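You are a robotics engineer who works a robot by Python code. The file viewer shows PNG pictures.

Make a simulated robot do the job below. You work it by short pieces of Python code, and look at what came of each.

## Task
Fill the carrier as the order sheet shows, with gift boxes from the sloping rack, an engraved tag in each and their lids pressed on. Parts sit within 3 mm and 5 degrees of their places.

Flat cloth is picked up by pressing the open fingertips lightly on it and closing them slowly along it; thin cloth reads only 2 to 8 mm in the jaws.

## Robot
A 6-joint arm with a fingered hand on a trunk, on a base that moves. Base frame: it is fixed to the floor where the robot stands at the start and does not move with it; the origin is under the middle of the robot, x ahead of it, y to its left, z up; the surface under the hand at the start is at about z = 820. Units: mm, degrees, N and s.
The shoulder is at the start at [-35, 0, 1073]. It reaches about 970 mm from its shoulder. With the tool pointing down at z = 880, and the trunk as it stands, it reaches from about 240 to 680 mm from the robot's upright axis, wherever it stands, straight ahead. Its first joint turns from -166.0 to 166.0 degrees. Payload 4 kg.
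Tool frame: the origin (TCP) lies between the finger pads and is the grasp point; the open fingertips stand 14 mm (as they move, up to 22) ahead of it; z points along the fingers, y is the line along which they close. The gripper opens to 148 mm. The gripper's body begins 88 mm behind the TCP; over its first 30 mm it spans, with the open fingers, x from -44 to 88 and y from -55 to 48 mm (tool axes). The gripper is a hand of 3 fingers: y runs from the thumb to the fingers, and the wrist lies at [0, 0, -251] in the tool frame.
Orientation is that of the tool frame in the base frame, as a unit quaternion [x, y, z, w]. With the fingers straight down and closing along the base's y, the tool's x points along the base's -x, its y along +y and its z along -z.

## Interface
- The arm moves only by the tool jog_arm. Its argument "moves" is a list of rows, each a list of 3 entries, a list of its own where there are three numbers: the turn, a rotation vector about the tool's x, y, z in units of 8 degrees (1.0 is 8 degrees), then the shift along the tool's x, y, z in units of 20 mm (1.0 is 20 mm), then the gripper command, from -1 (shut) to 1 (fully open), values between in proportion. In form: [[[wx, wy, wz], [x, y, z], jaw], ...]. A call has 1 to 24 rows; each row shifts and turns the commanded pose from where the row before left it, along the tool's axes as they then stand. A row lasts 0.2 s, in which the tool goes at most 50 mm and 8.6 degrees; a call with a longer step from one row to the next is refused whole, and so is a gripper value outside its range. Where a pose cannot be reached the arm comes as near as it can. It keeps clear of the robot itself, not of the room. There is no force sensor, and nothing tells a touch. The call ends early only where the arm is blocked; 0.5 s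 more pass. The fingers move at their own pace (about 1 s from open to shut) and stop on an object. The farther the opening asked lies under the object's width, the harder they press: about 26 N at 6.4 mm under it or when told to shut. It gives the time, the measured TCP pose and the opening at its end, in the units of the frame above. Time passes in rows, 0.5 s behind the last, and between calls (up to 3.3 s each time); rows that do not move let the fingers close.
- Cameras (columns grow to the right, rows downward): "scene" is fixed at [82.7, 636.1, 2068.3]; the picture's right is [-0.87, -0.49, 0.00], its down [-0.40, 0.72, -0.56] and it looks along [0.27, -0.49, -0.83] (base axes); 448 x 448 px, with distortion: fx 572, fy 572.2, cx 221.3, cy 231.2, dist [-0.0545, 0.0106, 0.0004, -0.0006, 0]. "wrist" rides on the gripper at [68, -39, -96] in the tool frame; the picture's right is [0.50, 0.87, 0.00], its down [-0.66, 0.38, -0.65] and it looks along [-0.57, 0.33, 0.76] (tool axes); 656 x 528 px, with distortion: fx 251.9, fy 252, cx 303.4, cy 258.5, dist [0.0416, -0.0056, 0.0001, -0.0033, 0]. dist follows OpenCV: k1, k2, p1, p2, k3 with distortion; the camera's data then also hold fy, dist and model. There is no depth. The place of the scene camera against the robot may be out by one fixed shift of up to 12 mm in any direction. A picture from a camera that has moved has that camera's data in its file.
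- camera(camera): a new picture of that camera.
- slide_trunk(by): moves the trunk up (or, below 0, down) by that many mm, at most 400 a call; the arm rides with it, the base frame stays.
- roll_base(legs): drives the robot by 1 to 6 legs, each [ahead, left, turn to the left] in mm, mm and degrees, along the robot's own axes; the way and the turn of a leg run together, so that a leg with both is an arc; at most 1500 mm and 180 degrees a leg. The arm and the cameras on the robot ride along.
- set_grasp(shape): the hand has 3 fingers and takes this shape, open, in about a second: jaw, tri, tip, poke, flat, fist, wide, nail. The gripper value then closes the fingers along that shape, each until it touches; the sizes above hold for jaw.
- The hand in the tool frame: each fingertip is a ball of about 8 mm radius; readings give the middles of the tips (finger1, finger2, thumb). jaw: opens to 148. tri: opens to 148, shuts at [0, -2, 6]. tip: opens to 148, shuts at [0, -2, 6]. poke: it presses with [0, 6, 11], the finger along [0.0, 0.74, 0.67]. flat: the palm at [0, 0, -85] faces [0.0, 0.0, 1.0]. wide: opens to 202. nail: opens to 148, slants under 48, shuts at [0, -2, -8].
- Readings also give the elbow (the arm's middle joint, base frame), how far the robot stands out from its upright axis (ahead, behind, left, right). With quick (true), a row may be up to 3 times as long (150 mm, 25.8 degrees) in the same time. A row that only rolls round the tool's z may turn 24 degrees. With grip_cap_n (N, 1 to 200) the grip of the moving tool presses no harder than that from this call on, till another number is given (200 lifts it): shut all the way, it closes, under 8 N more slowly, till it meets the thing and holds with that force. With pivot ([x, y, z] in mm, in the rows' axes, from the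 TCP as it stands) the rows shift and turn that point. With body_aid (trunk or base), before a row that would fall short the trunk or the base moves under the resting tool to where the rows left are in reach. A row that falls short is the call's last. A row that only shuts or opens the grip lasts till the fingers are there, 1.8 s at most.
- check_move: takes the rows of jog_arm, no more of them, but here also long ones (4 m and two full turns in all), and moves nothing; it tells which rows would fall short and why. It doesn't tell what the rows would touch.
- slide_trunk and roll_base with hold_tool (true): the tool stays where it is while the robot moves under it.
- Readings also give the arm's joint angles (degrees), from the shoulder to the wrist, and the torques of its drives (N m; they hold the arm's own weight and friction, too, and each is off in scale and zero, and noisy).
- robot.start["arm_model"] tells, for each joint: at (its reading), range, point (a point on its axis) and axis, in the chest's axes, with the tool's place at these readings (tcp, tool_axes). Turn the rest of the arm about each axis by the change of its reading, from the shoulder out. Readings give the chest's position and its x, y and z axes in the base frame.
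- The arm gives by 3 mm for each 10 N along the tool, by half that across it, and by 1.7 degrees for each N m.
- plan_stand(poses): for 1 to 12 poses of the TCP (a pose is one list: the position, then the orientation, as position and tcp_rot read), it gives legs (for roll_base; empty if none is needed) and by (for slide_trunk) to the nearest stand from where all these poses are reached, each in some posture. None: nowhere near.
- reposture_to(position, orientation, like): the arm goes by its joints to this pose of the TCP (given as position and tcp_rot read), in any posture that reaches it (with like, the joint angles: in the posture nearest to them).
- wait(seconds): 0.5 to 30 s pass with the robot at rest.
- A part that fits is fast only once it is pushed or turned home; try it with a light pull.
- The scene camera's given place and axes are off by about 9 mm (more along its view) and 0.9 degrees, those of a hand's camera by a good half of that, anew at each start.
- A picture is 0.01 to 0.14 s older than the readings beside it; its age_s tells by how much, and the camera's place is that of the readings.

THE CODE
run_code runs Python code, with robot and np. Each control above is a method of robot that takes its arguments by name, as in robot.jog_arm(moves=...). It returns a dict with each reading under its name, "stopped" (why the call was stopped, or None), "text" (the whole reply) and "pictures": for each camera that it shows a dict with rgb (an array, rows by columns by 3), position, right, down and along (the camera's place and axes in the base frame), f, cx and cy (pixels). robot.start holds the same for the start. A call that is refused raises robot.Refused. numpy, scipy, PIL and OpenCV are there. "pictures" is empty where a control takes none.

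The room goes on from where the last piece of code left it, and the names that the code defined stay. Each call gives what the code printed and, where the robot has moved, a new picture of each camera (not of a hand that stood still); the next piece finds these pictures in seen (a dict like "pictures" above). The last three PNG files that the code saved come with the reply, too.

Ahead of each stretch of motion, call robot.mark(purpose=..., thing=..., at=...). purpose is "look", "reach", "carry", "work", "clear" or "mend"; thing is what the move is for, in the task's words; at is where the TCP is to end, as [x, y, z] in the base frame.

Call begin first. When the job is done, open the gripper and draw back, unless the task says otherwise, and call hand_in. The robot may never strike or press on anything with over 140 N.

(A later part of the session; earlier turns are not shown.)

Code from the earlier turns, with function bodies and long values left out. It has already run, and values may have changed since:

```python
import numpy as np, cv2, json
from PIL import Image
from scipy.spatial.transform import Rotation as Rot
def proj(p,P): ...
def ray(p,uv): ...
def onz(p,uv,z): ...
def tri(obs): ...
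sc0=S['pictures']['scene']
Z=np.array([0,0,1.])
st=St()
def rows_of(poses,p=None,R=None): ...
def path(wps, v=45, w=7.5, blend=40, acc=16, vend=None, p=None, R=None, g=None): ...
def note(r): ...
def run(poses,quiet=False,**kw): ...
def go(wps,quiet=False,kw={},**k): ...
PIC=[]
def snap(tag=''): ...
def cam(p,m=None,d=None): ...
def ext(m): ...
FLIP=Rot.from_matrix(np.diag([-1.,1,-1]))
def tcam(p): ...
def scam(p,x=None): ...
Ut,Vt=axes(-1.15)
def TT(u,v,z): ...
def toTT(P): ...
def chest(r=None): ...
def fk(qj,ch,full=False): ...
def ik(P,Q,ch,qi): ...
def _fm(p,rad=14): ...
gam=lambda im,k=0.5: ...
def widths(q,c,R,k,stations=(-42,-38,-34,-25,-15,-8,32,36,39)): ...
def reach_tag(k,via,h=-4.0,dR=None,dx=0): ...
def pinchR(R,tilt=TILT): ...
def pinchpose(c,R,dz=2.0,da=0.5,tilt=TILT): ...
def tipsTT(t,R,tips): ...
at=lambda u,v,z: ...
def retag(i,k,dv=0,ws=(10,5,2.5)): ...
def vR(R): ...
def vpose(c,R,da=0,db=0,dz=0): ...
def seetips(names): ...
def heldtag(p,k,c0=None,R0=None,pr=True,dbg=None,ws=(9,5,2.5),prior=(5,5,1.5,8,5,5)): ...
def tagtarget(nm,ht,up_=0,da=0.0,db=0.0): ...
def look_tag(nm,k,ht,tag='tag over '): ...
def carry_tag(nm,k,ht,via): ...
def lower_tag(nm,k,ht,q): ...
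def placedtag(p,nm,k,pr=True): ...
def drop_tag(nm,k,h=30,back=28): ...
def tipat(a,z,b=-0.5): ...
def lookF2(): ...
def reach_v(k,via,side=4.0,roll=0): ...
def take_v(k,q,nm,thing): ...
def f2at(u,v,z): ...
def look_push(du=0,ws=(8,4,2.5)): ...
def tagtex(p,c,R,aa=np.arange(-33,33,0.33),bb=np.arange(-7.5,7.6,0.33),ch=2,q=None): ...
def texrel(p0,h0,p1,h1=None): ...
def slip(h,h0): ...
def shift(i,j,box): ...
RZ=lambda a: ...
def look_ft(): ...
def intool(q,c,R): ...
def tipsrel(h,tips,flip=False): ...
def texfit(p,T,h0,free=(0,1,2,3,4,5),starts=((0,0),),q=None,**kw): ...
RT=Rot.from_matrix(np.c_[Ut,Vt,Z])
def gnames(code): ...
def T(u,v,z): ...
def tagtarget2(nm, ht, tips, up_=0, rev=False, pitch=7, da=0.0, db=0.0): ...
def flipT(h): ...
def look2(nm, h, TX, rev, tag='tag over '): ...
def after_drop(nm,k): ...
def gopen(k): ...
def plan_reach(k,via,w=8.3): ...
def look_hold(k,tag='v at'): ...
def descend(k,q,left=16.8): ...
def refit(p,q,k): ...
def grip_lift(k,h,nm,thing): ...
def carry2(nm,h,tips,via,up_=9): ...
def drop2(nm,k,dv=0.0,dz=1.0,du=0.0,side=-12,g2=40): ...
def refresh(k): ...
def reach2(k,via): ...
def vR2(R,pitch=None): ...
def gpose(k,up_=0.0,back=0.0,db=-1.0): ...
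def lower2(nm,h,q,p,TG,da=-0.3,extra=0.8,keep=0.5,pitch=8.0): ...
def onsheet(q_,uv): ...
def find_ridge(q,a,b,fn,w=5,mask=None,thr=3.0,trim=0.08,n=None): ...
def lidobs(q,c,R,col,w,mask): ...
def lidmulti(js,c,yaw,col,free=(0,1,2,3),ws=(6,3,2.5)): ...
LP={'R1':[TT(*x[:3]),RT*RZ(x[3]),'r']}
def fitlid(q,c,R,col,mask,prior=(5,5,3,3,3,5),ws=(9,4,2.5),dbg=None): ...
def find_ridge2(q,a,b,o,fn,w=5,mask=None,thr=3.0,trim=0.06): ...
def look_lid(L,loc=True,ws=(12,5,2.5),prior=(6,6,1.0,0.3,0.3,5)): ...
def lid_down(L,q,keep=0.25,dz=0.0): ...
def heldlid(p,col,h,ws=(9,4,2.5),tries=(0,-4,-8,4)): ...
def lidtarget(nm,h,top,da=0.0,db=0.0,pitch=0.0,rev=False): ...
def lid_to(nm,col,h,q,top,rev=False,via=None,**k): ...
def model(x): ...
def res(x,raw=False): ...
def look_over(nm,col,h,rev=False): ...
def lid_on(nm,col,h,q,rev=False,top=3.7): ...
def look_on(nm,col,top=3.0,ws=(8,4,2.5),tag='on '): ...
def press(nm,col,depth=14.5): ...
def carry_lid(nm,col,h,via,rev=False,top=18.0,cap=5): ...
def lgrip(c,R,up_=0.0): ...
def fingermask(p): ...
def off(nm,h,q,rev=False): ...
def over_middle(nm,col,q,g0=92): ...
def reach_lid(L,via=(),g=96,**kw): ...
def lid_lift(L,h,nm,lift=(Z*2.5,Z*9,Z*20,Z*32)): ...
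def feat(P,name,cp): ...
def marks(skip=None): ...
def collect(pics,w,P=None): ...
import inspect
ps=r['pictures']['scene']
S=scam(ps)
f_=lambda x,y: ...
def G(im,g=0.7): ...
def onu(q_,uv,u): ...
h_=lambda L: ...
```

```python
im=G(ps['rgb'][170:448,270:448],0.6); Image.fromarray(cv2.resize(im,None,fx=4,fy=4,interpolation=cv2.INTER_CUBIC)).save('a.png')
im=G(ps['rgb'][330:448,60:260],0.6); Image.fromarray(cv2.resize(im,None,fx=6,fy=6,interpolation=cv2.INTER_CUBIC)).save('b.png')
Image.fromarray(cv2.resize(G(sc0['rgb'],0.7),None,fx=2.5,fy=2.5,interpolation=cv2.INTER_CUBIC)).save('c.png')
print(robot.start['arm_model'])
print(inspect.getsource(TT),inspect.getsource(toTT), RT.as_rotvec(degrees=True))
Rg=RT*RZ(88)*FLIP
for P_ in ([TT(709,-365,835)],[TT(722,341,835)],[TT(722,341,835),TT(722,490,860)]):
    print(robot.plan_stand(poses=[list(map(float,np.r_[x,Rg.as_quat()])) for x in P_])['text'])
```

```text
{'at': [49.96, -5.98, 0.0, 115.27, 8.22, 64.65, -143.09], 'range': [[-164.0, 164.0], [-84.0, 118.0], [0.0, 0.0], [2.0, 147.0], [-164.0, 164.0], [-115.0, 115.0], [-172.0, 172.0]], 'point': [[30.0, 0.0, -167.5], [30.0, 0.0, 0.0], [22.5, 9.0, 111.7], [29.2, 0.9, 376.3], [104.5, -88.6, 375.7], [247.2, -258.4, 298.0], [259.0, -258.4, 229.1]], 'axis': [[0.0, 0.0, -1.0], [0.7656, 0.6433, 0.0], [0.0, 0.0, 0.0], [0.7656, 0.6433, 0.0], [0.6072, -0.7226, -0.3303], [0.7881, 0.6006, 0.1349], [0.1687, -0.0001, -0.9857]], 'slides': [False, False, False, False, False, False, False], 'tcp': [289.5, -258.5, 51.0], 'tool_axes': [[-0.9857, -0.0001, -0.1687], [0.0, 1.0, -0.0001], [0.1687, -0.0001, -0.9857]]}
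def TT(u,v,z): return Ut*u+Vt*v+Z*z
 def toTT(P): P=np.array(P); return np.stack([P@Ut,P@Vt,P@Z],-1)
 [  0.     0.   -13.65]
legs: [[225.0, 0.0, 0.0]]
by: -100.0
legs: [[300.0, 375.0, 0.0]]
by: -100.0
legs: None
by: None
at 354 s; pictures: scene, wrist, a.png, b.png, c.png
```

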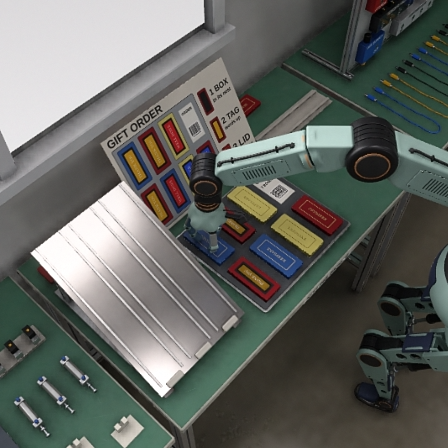

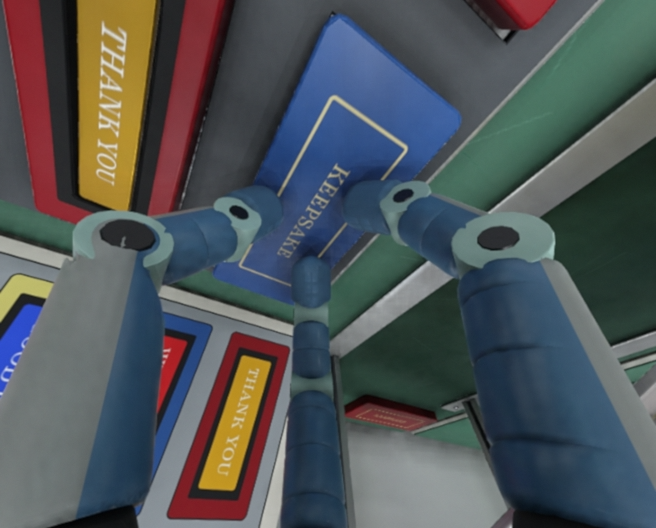

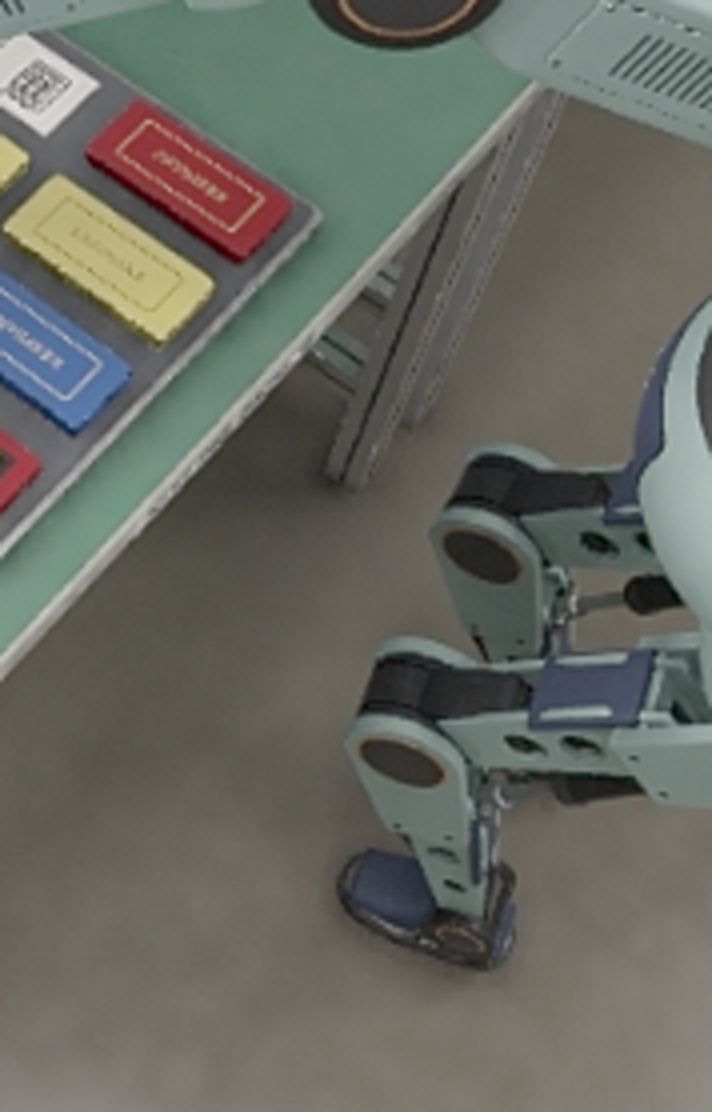

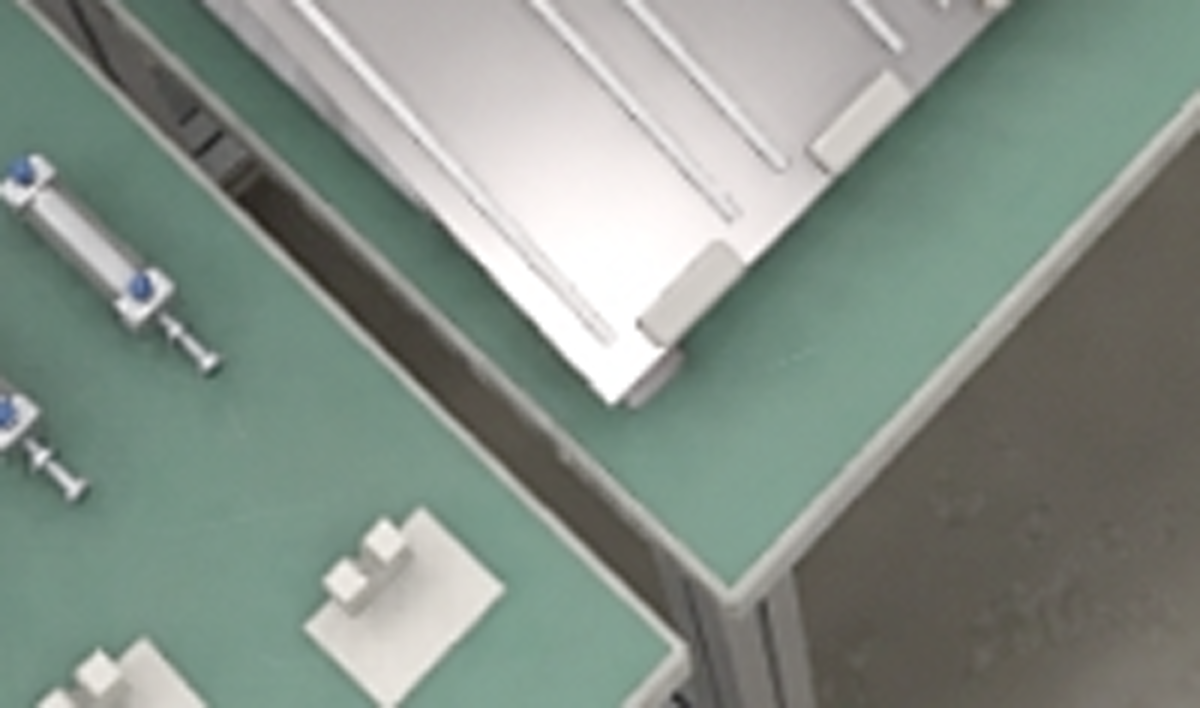

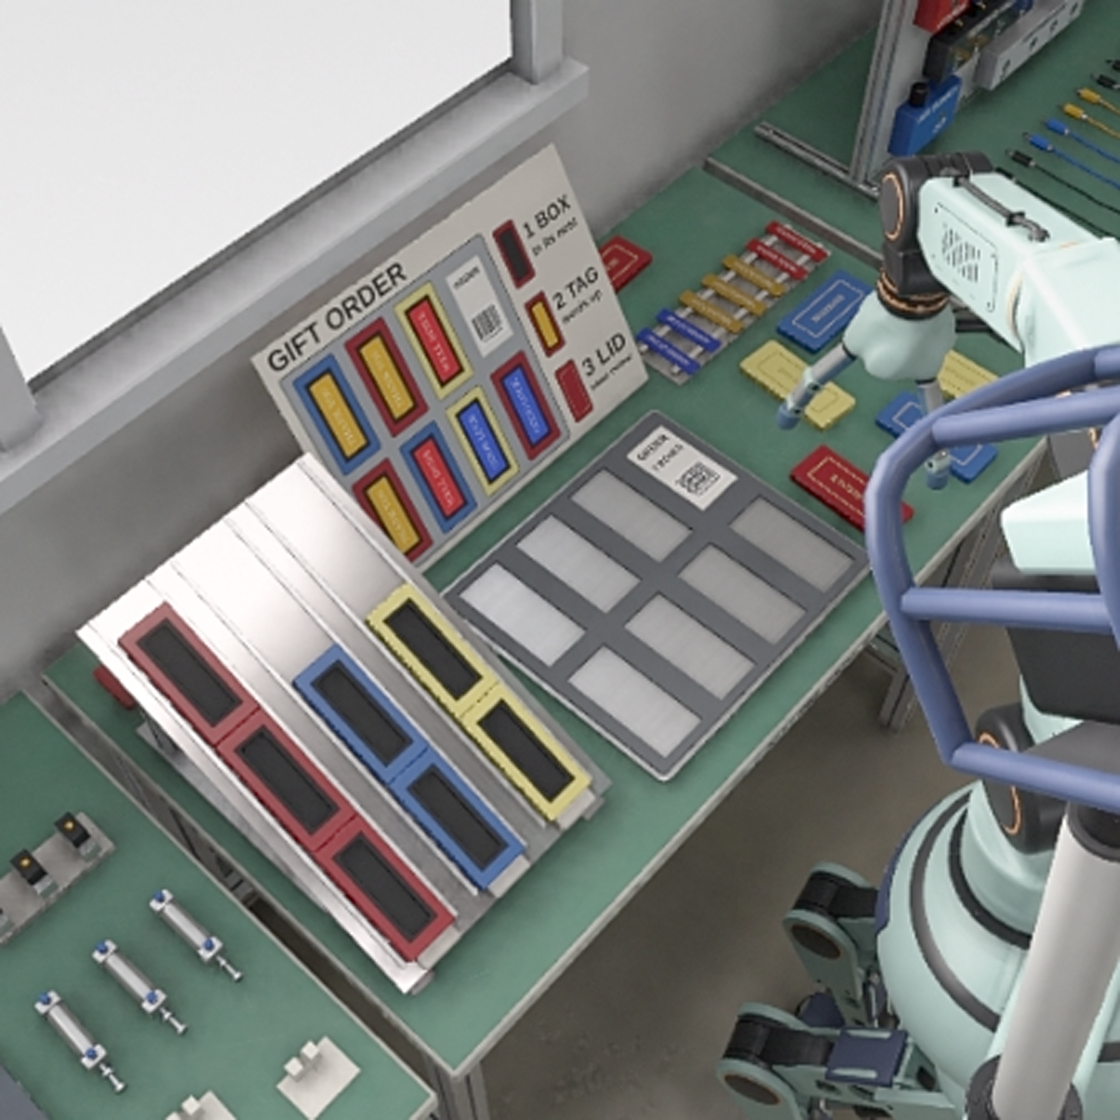

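```python
S0=scam(sc0); Sm=dict(S); Sm['position']=S['position']-np.array([-94.9,-314.9,0])
for a_,b_ in (((300.3,429.5),(369.5,360)),((328.3,379.5),(390,308.5))):
    print(tri([(S0,np.array([a_])),(Sm,np.array([b_]))]))
g_=lambda x,y:[270+x/4-.5,170+y/4-.5]
print('toe',onz(Sm,np.array([g_(338,885),g_(515,950)]),25).round(0))
print('legs',[toTT(x).round(0) for x in onz(S,np.array([g_(326,474),g_(352,490),g_(365,478),g_(405,425),g_(428,432)]),0)])
print('knee front',onz(Sm,np.array([g_(348,735),g_(385,640),g_(432,535),g_(475,450)]),380).round(0))
ch0=chest(); b0=np.array(st.last['robot x, y, heading'])
def chest_at(u,v,head_tt):
    hd=head_tt-13.65; Rz=Rot.from_euler('z',hd-b0[2],degrees=True); return (Rz.apply(ch0[0]-[b0[0],b0[1],0])+TT(u,v,0),Rz.as_matrix()@ch0[1])
def Rpoke(yaw,lean): return RT*RZ(yaw)*FLIP*Rot.from_euler('x',lean,degrees=True)
print(toTT(Rpoke(90,42).apply([0,0,1])),toTT(Rpoke(90,42).apply([0,1,0])),toTT(Rpoke(90,42).apply([1,0,0])))
for (u,v) in ((72,-490),(65,-470),(60,-450)):
  ch_=chest_at(u,v,0); print(u,v,toTT(fk(np.array(st.last['joint angles']),ch_,True)[2][1][0]).round(0))
  for P_,R_ in ((TT(709,-366,835),Rpoke(88,0)),(TT(709,-366,835),Rpoke(80,0)),(TT(795,-368,840),Rpoke(90,42)),(TT(755,-368,840),Rpoke(90,42)),(TT(795,-368,840),Rpoke(80,42)),(TT(491,-4,851),Rpoke(0,0))):
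    qj,e=ik(P_,R_,ch_,[0,50,0,50,0,65,-150 if toTT(P_)[0]>600 else -50]); print('  ',qj.round(0),round(e,1))
```

```text
(array([ 89.78817787, 112.23580559, 305.75221572]), [array([[1.3, 1.4]]), array([[-1.3, -1.3]])])
(array([ 87.2282628, -44.6345194, 388.3243889]), [array([[-1.4, -1.3]]), array([[1.4, 1.1]])])
toe [[ 79. 121.  25.]
 [-85. 101.  25.]]
legs [array([ 291., -548.,    0.]), array([ 261., -551.,    0.]), array([ 259., -571.,    0.]), array([ 264., -651.,    0.]), array([ 241., -660.,    0.])]
knee front [[ 132.  148.  380.]
 [ 136.   58.  380.]
 [ 135.  -50.  380.]
 [ 131. -143.  380.]]
[ 0.66913061 -0.         -0.74314483] [-0.74314483  0.         -0.66913061] [-0. -1.  0.]
72 -490 [  36. -490. 1072.]
   [ -11.   55.    0.   50.   -2.   65. -167.] 0.0
   [ -11.   55.    0.   50.   -2.   65. -159.] 0.0
   [ -12.   47.    0.   79.  108.  -10. -281.] 0.0
   [ -13.   43.    0.   89.   74.  -10. -246.] 0.0
   [ -14.   49.    0.   76.  109.  -19. -273.] 0.0
   [-48.  53.   0.  58.  -8.  62. -39.] 0.0
65 -470 [  29. -470. 1072.]
   [  -9.   56.    0.   48.   -2.   66. -169.] 0.0
   [  -9.   56.    0.   48.   -2.   66. -161.] 0.0
   [ -10.   48.    0.   78.  114.   -8. -288.] 0.0
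   [ -10.   43.    0.   88.   72.   -8. -246.] 0.0
   [-12.  49.   0.  75. -70.  17. -96.] 0.0
   [-46.  51.   0.  62.  -8.  61. -41.] 0.0
60 -450 [  24. -450. 1072.]
   [  -7.   57.    0.   47.   -1.   67. -170.] 0.0
   [  -7.   57.    0.   47.   -1.   67. -162.] 0.0
   [  -8.   48.    0.   77.  120.   -7. -296.] 0.0
   [  -8.   43.    0.   88.   69.   -7. -244.] 0.0
   [-10.  49.   0.  75. -68.  16. -99.] 0.0
   [-44.  49.   0.  66.  -8.  59. -42.] 0.0
at 354 s; pictures: none, as the robot has not moved
```

```python
for yaw in (75,80,85,90):
  for lean in (35,42,48):
    o=[]
    for P_ in (TT(795,-368,840),TT(755,-368,840)):
        qj,e=ik(P_,Rpoke(yaw,lean),ch0,[10,50,0,50,-20,25,-140]); o.append((qj.round(0).tolist(),round(e,1)))
    print(yaw,lean,o)
q_=cam(PIC[117]); h_=lambda L:np.array([[x/2-.25,y/2-.25] for x,y in L])
print('R2 top',[toTT(x).round(1) for x in onz(q_,h_([(536,630),(884,632),(553,704),(840,706)]),833)])
print('holder back',[toTT(x).round(1) for x in onz(q_,h_([(40,441),(560,457),(720,462)]),824)],[toTT(x).round(1) for x in onz(q_,h_([(560,415),(560,440)]),838)])
print('easel foot',[toTT(x).round(1) for x in onz(q_,h_([(948,614),(876,703),(1120,418),(1230,290)]),822)])
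for i in (109,117,124,131): Image.fromarray(cv2.resize(G(PIC[i]['rgb']),None,fx=1.5,fy=1.5,interpolation=cv2.INTER_CUBIC)).save({109:'a.png',117:'d.png',124:'b.png',131:'c.png'}[i])
```

```text
75 35 [([13.0, 66.0, 0.0, 35.0, -12.0, 36.0, -156.0], np.float64(0.0)), ([13.0, 56.0, 0.0, 57.0, -17.0, 25.0, -151.0], np.float64(0.0))]
75 42 [([13.0, 61.0, 0.0, 49.0, -25.0, 22.0, -143.0], np.float64(0.0)), ([13.0, 53.0, 0.0, 65.0, -39.0, 15.0, -128.0], np.float64(0.0))]
75 48 [([12.0, 59.0, 0.0, 56.0, -51.0, 14.0, -117.0], np.float64(0.0)), ([12.0, 53.0, 0.0, 71.0, -86.0, 11.0, -82.0], np.float64(0.0))]
80 35 [([14.0, 65.0, 0.0, 37.0, -6.0, 34.0, -166.0], np.float64(0.0)), ([14.0, 55.0, 0.0, 58.0, -9.0, 23.0, -163.0], np.float64(0.0))]
80 42 [([14.0, 60.0, 0.0, 50.0, -15.0, 19.0, -157.0], np.float64(0.0)), ([14.0, 53.0, 0.0, 66.0, -26.0, 11.0, -145.0], np.float64(0.0))]
80 48 [([14.0, 59.0, 0.0, 58.0, -41.0, 9.0, -131.0], np.float64(0.0)), ([14.0, 52.0, 0.0, 72.0, 83.0, -6.0, -255.0], np.float64(0.0))]
85 35 [([15.0, 65.0, 0.0, 38.0, 0.0, 33.0, -176.0], np.float64(0.0)), ([15.0, 55.0, 0.0, 58.0, 0.0, 22.0, -176.0], np.float64(0.0))]
85 42 [([15.0, 60.0, 0.0, 51.0, -2.0, 18.0, -174.0], np.float64(0.0)), ([15.0, 53.0, 0.0, 67.0, -4.0, 9.0, -172.0], np.float64(0.0))]
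85 48 [([15.0, 58.0, 0.0, 58.0, -11.0, 6.0, -164.0], np.float64(0.0)), ([15.0, 52.0, 0.0, 72.0, 37.0, -2.0, -213.0], np.float64(0.0))]
90 35 [([16.0, 65.0, 0.0, 38.0, 7.0, 33.0, -186.0], np.float64(0.0)), ([17.0, 55.0, 0.0, 58.0, 10.0, 22.0, -190.0], np.float64(0.0))]
90 42 [([16.0, 60.0, 0.0, 51.0, 12.0, 18.0, -191.0], np.float64(0.0)), ([17.0, 53.0, 0.0, 67.0, 23.0, 10.0, -203.0], np.float64(0.0))]
90 48 [([16.0, 58.0, 0.0, 58.0, 32.0, 7.0, -211.0], np.float64(0.0)), ([17.0, 52.0, 0.0, 72.0, -64.0, -4.0, -115.0], np.float64(0.0))]
R2 top [array([ 730.2, -427.6,  833. ]), array([ 726.9, -299.8,  833. ]), array([ 789.8, -424.2,  833. ]), array([ 786.4, -295.4,  833. ])]
holder back [array([ 656. , -552.8,  824. ]), array([ 656.5, -416.3,  824. ]), array([ 657. , -371.1,  824. ])] [array([ 633.6, -414.3,  838. ]), array([ 640.6, -414.7,  838. ])]
easel foot [array([ 730.2, -269.7,  822. ]), array([ 805.2, -267.8,  822. ]), array([ 641.8, -269.7,  822. ]), array([ 609.8, -270.5,  822. ])]
at 354 s; pictures: d.png, b.png, c.png
```

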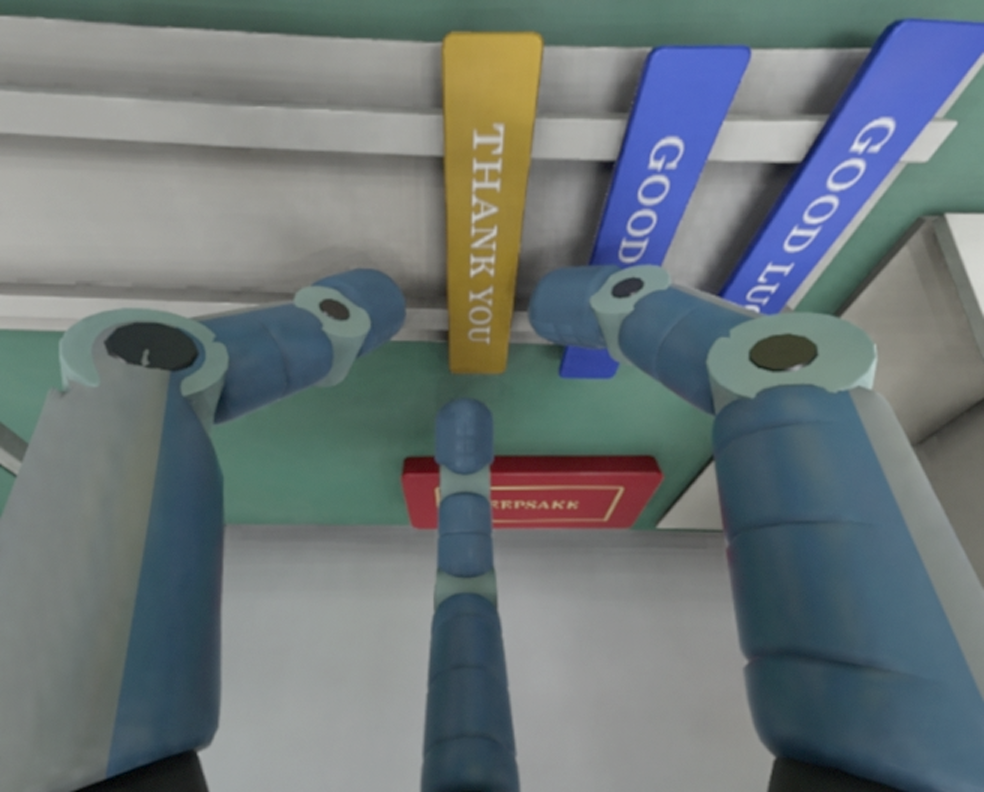

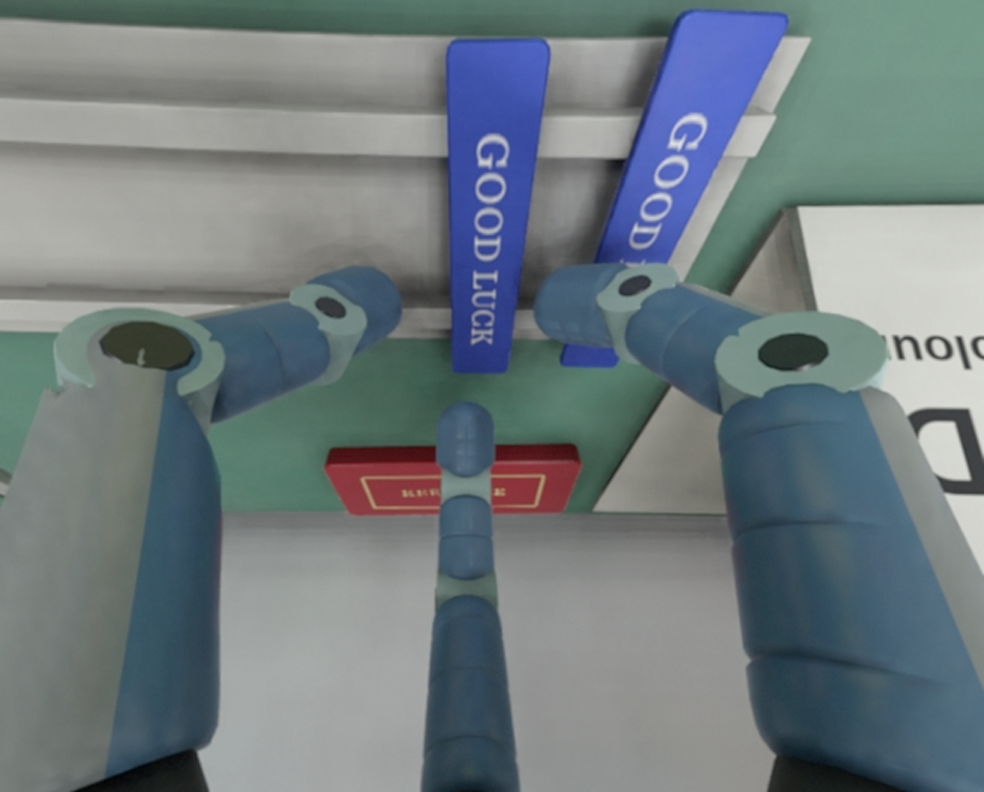

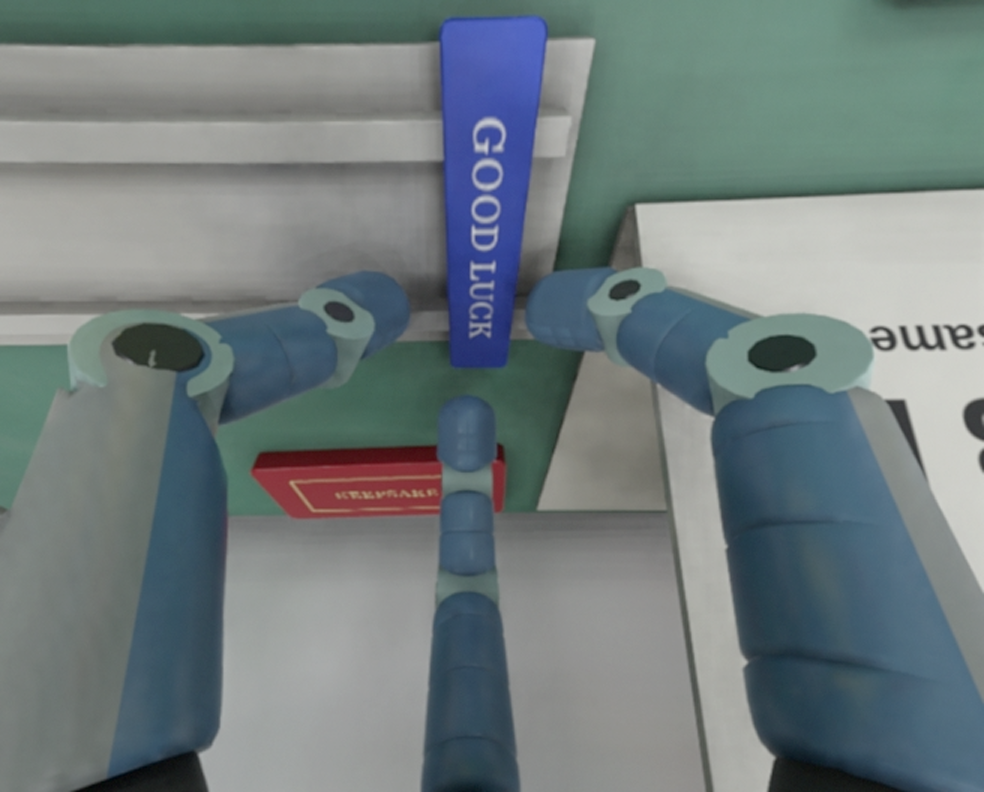

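```python
LP['R2'][1]=RT*RZ(92.0); LP['R2'][0]=TT(758.5,-362,833)
def simik(ps_,ch_=None,q_=None,every=3):
    ch_=ch_ or chest(); q_=np.array(st.last['joint angles']) if q_ is None else q_
    for i,(P_,R_,_) in enumerate(ps_):
        q_,e=ik(P_,R_,ch_,q_)
        if i%every==0 or i==len(ps_)-1: print(i,toTT(P_).round(0),q_.round(0),round(e,1))
    return q_
wp=[(TT(485,55,912),Rpoke(3,0),28),(TT(490,-230,935),Rpoke(52,8),28),(TT(590,-375,925),Rpoke(78,22),28),(TT(690,-380,900),Rpoke(79,36),28)]
ps_=path(wp,v=42,w=8.0,blend=60); print(len(ps_)); simik(ps_)
print(robot.check_move(moves=rows_of(ps_[:24]))['text'])
```

```text
17
0 [489.  66. 881.] [-23.  50.   0.  55.  -4.  66. -52.] 0.0
3 [486. -20. 918.] [-18.  38.   0.  70.  -6.  62. -71.] 0.0
6 [ 488. -141.  928.] [ -9.  28.   0.  87.  -8.  53. -99.] 0.0
9 [ 512. -259.  933.] [   3.   24.    0.   95.  -10.   44. -130.] 0.0
12 [ 583. -358.  925.] [  14.   28.    0.   92.   -5.   31. -161.] 0.0
15 [ 680. -379.  903.] [  16.   38.    0.   82.  -11.   17. -160.] 0.0
16 [ 690. -380.  900.] [  16.   39.    0.   80.  -13.   16. -159.] 0.0
every row is in reach
fingertips at the last pose, as now bent (base frame): [[567.0, -548.0, 887.0], [584.0, -512.0, 889.0], [601.0, -541.0, 909.0]]
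at 354 s; pictures: scene, wrist
```

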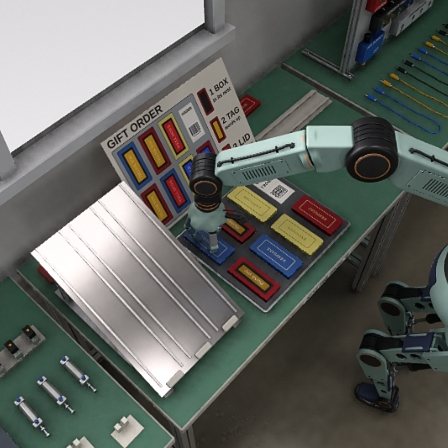

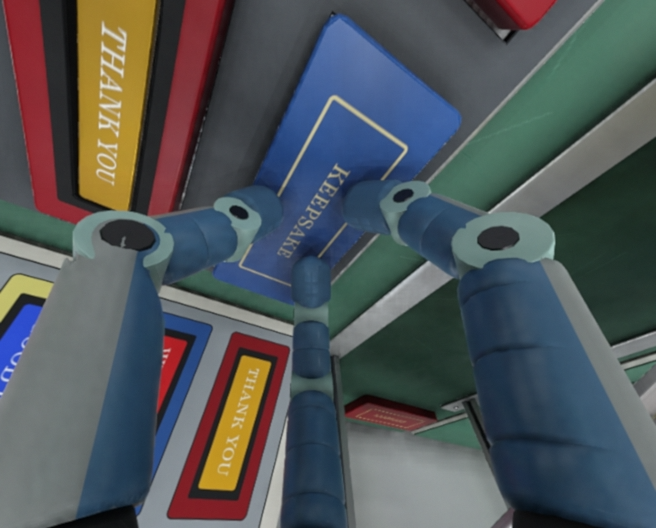

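```python
robot.mark(purpose='reach',thing='red lid',at=TT(795,-378,838).round().tolist())
run(ps_,True); p=snap('pre poke')
r=robot.set_grasp(shape='poke'); note(r); print(r['text'])
p=snap('poke'); Image.fromarray(cv2.resize(G(p['rgb']),None,fx=2,fy=2,interpolation=cv2.INTER_CUBIC)).save('a.png')
r=robot.camera(camera='scene'); ps=r['pictures']['scene']; Image.fromarray(cv2.resize(G(ps['rgb'][30:170,200:380]),None,fx=6,fy=6,interpolation=cv2.INTER_CUBIC)).save('b.png')
```

```text
t: 359.1
position: [579.3, -531.3, 900.3]
tcp_rot: [-0.514, 0.8, -0.262, 0.165]
grip_width: 0.3
shape: poke
fingertips: [[15.2, 8.8, -31.2], [-16.8, 9.0, -30.8], [-0.4, 2.2, 6.1]]
joint angles: [15.4, 39.1, 0.0, 80.9, -14.1, 15.6, -157.3]
joint torques: [0.97, -21.18, 0.13, -6.54, -0.08, -0.64, 0.03]
elbow: [166.3, -385.0, 1293.6]
trunk travel left (down, up): [-225.0, 92.0]
robot x, y, heading: [-94.9, -314.9, 0.2]
stands out: [693.0, 302.0, 356.0, 292.0]
chest position: [-160.7, -314.8, 1077.5]
chest axes: [[0.9857, 0.0016, -0.1686], [-0.0016, 1.0, 0.0], [0.1686, 0.0003, 0.9857]]
at 359 s; pictures: scene, wrist, a.png, b.png
```

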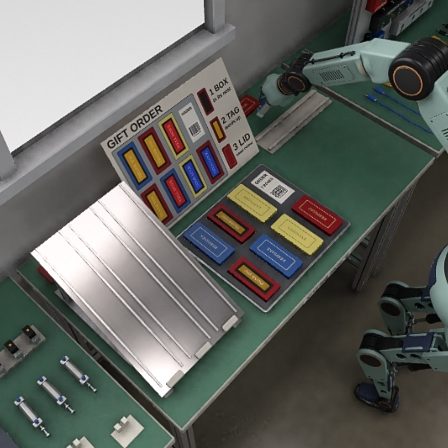

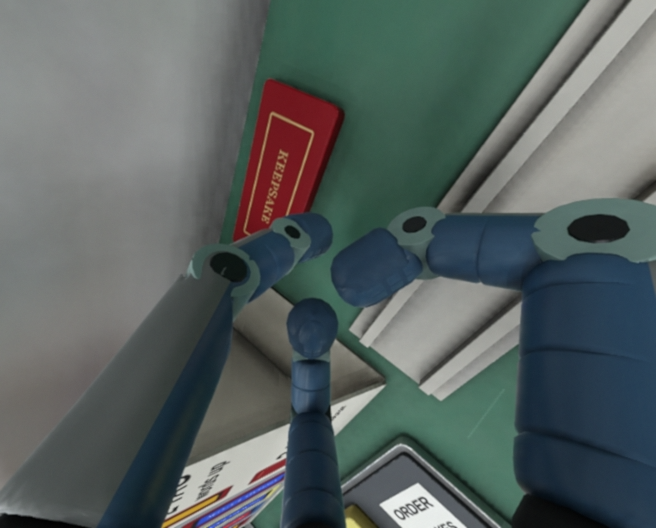

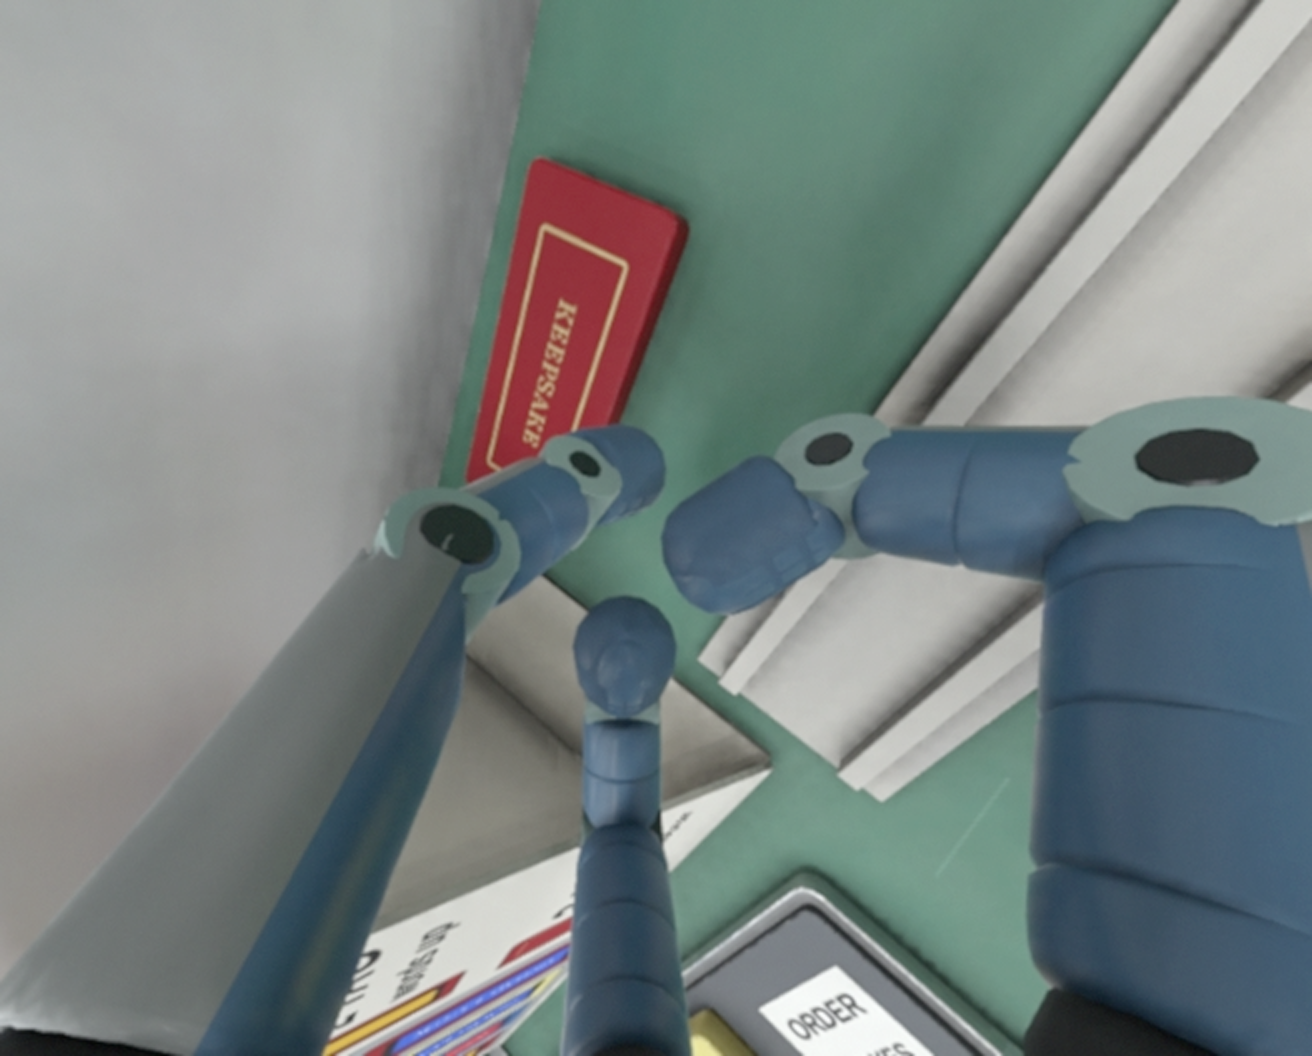

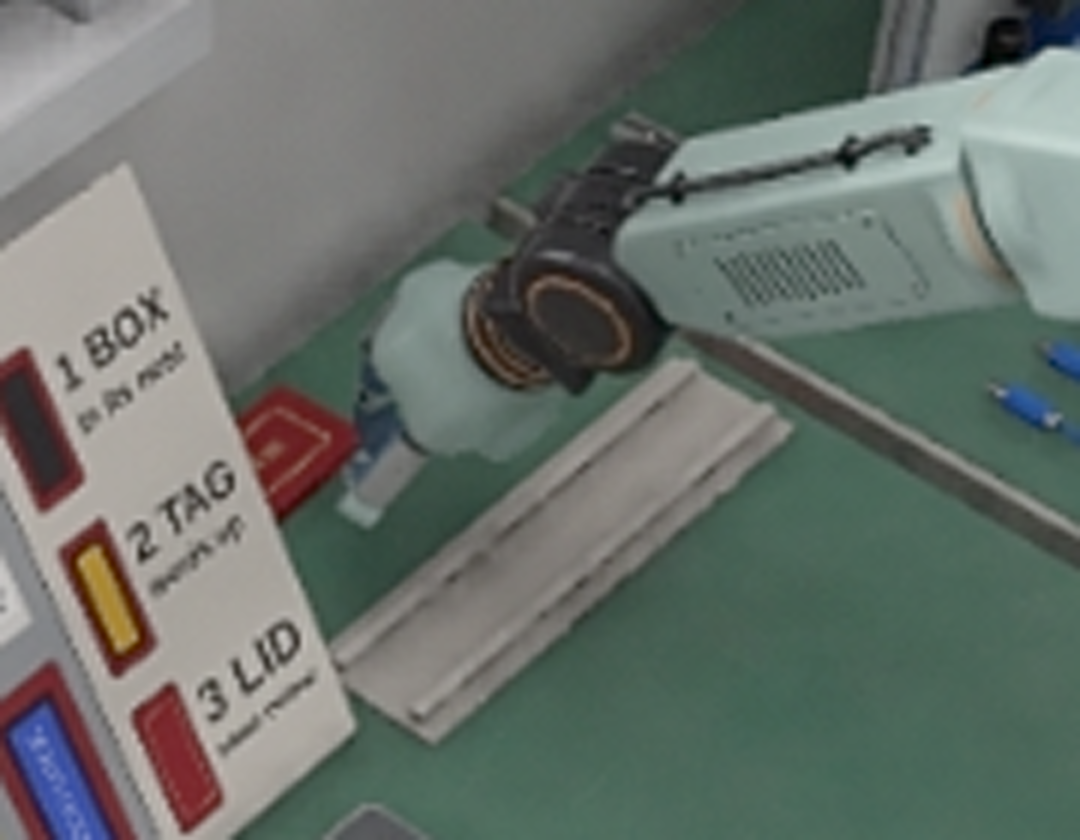

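```python
p=PIC[-1]; qt=tcam(p); print(qt['position'])
def onplane(q_,uv,n,d):
    D=ray(q_,np.array(uv,float)); t=(d-q_['position']@n)/(D@n); return q_['position']+D*t[:,None]
for hw in (7,9):
    print('thumb',onplane(qt,h_([(585,464),(456,535),(386,530),(545,448),(365,552),(0,1000)]),np.array([1.,0,0]),hw).round(1))
    n1=np.array([0.5,-0.866,0]); e1=np.array([0.866,0.5,0])
    X_=onplane(qt,h_([(829,449),(1197,457),(1197,398),(835,414),(1068,460)]),n1,hw); print('f1',np.c_[X_@e1,X_[:,2]].round(1))
q=cam(p); c,R,info=fitlid(q,LP['R2'][0],LP['R2'][1],'r',_fm(p,12),prior=(6,6,1.0,0.3,0.3,5),ws=(12,5,2.5),dbg='a.png'); print(toTT(c).round(1),(RT.inv()*R).as_rotvec(degrees=True).round(1),info)
print('table back',[toTT(x).round(1) for x in onz(q,h_([(540,8),(508,160),(478,300),(441,480)]),821)])
print('far edge',[toTT(x).round(1) for x in onz(q,h_([(529,172),(495,335),(467,478)]),832)])
print('holder back',[toTT(x).round(1) for x in onz(q,h_([(698,660),(880,408),(1170,4)]),824)])
print(toTT(q['position']))
```

```text
[ 57.30070007 -35.6617328  -87.24659719]
thumb [[  7.  -12.1  -9.3]
 [  7.  -30.2 -38.4]
 [  7.  -38.2 -41.8]
 [  7.  -20.3 -10.2]
 [  7.  -39.1 -46. ]
 [  7.  -44.7 -82.8]]
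f1 [[ 38.8 -24.3]
 [ 65.8 -46.1]
 [ 70.5 -39. ]
 [ 42.1 -16.9]
 [ 58.5 -41.3]]
thumb [[  9.  -13.  -12.4]
 [  9.  -30.4 -40.4]
 [  9.  -38.1 -43.6]
 [  9.  -20.9 -13.2]
 [  9.  -39.  -47.6]
 [  9.  -44.3 -83. ]]
f1 [[ 38.6 -26.7]
 [ 64.5 -47.6]
 [ 69.1 -40.9]
 [ 41.7 -19.6]
 [ 57.5 -43. ]]
[ 757.5 -361.4  833. ] [ 0.  -0.  92.6] [(0, 3, 0.05), (1, 33, 0.03), (2, 12, 0.01), (3, 24, 0.01)]
table back [array([ 808.1, -460.7,  821. ]), array([ 808.3, -419.6,  821. ]), array([ 808.5, -369.2,  821. ]), array([ 806.6, -277.2,  821. ])]
far edge [array([ 788.8, -420.1,  832. ]), array([ 786.7, -364.7,  832. ]), array([ 782.5, -297.8,  832. ])]
holder back [array([ 651.9, -288.7,  824. ]), array([ 652.5, -406.1,  824. ]), array([ 653.9, -492.6,  824. ])]
[ 654.92438318 -430.90438309  992.90433923]
at 359 s; pictures: a.png
```

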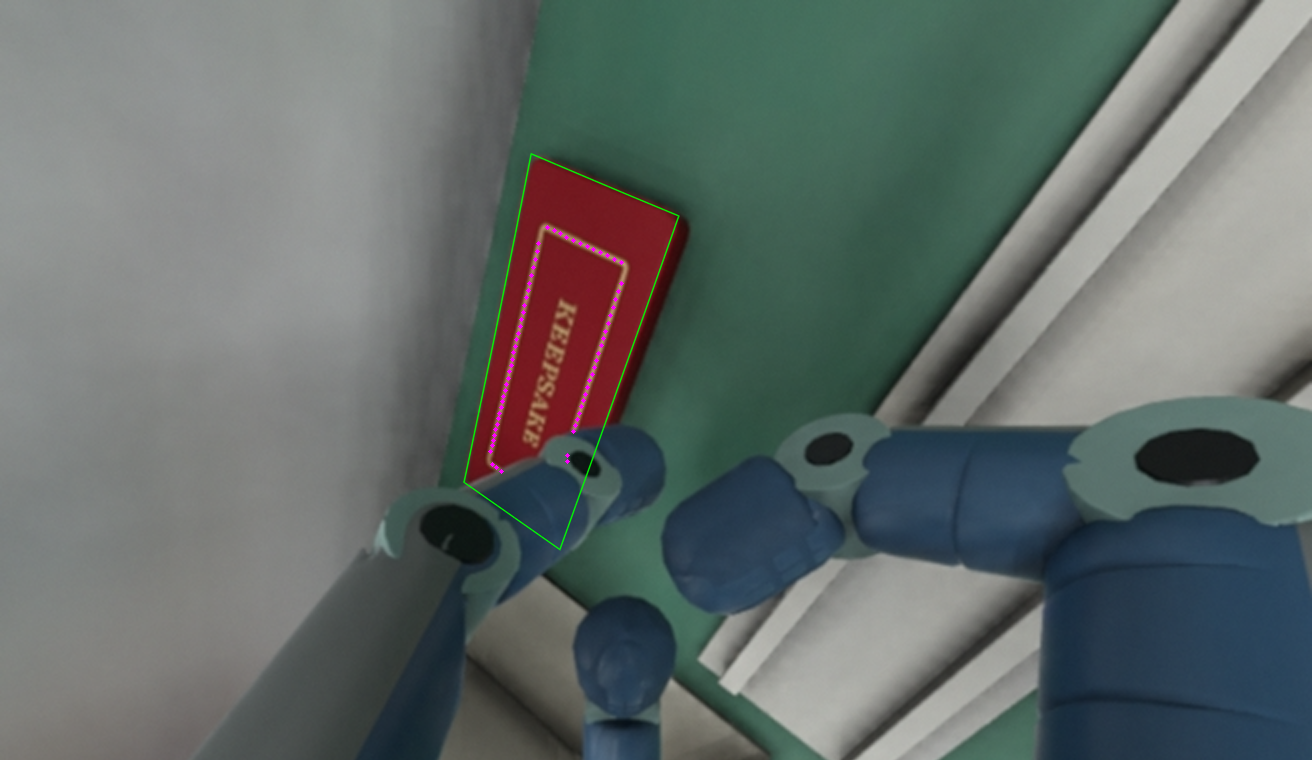

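```python
LP['R2'][:2]=c,R; st.g=0
TIP=np.array([-0.4,2.2,6.1])
def hook(tipTT,yaw,lean): R_=Rpoke(yaw,lean); return TT(*tipTT)-R_.apply(TIP),R_
a1=hook((765,-378,872),79,40); a2=hook((792,-377,850),79,41)
ps_=path([(*a1,0,30),(*a2,0,12)],v=30,blend=18,vend=3); simik(ps_,every=2)
run(ps_,True); print(st.last['fingertips'],st.last['joint torques'])
def look_hook(zfree=1.0):
    p=snap('hook'); q=cam(p); c,R,info=fitlid(q,LP['R2'][0],LP['R2'][1],'r',_fm(p,12),prior=(6,6,zfree,0.3,0.3,5),ws=(12,5,2.5),dbg='a.png'); LP['R2'][:2]=c,R
    tip=q['t']+q['R'].apply(p['tips'][2]); print(toTT(c).round(1),(RT.inv()*R).as_rotvec(degrees=True).round(1),info,'tip',toTT(tip).round(1),'in lid',R.inv().apply(tip-c).round(1),'true-cmd',toTT(q['t']-st.p).round(1))
    return p,q,tip
p,q,tip=look_hook(3)
```

```text
0 [ 702. -380.  896.] [  15.   41.    0.   78.  -13.   16. -158.] 0.0
2 [ 752. -378.  881.] [  15.   49.    0.   65.  -14.   18. -157.] 0.0
4 [ 775. -378.  868.] [  15.   54.    0.   57.  -14.   20. -157.] 0.0
6 [ 790. -377.  856.] [  15.   58.    0.   51.  -14.   21. -158.] 0.0
[[17.0, 8.8, -32.2], [-16.3, 10.0, -32.0], [0.0, 0.3, 5.2]] [0.93, -24.95, 0.03, -7.04, -0.14, -0.77, 0.05]
[ 757.6 -362.2  833.1] [ 0.  -0.  92.6] [(0, 3, 0.0), (1, 5, 0.02), (3, 6, 0.01)] tip [ 790.7 -377.5  853. ] in lid [-16.7 -32.4  19.9] true-cmd [-2.1  0.1  1.1]
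at 361 s; pictures: scene, wrist, a.png
```

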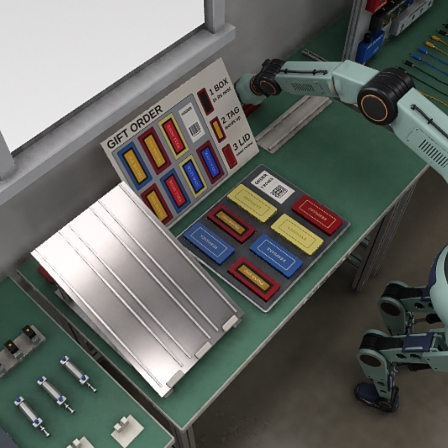

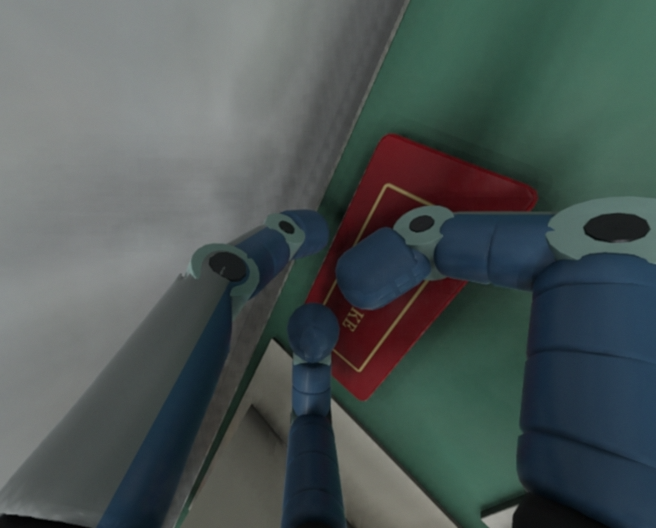

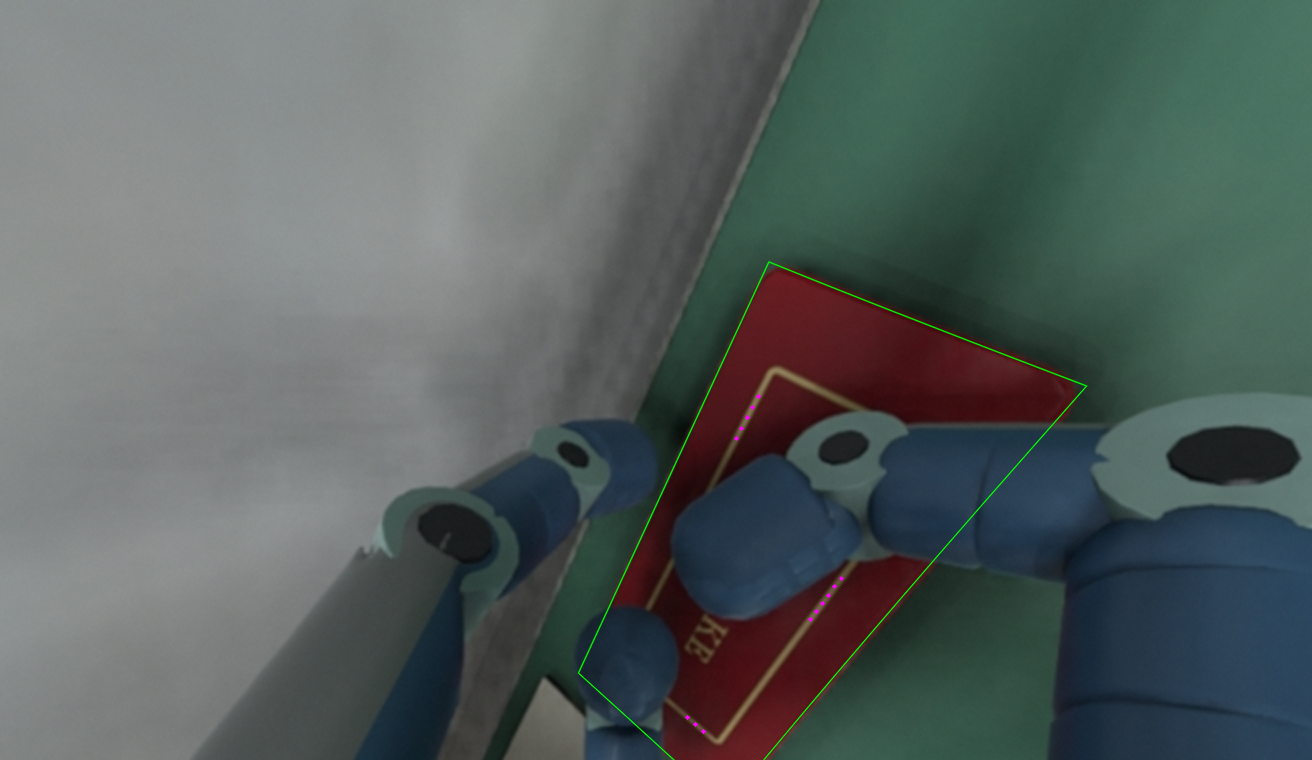

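```python
print('strip outer',[toTT(x).round(1) for x in onz(q,h_([(808,5),(722,200),(640,405),(560,560)]),821)],'inner',[toTT(x).round(1) for x in onz(q,h_([(818,5),(730,200),(645,410)]),821)])
c,R=LP['R2'][:2]; d=c+R.apply([-16,-38.0,2.0])-tip; print(toTT(d).round(1)); dh=d*[1,1,0]; p0=st.p.copy()
go([(p0+dh+Z*d[2]*0.45,st.R,0,6),(p0+d,st.R,0,4)],True,blend=2,vend=2); print(st.last['fingertips'],st.last['joint torques'])
p,q,tip=look_hook(1)
```

```text
strip outer [array([ 810.5, -466. ,  821. ]), array([ 810.9, -432.8,  821. ]), array([ 808.9, -381.3,  821. ]), array([ 812.8, -318.1,  821. ])] inner [array([ 808.5, -466.4,  821. ]), array([ 809. , -433.4,  821. ]), array([ 806.8, -380.9,  821. ])]
[  5.6   1.  -17.9]
[[17.0, 8.8, -32.2], [-16.3, 10.0, -32.0], [0.0, 0.3, 5.2]] [1.08, -24.59, 0.06, -6.97, -0.16, -0.72, 0.03]
[ 757.9 -362.2  833.1] [ 0.  -0.  92.6] [(3, 10, 0.01)] tip [ 797.1 -376.9  834.2] in lid [-16.5 -38.5   1.1] true-cmd [-1.2 -0.3  0.2]
at 362 s; pictures: scene, wrist, a.png
```

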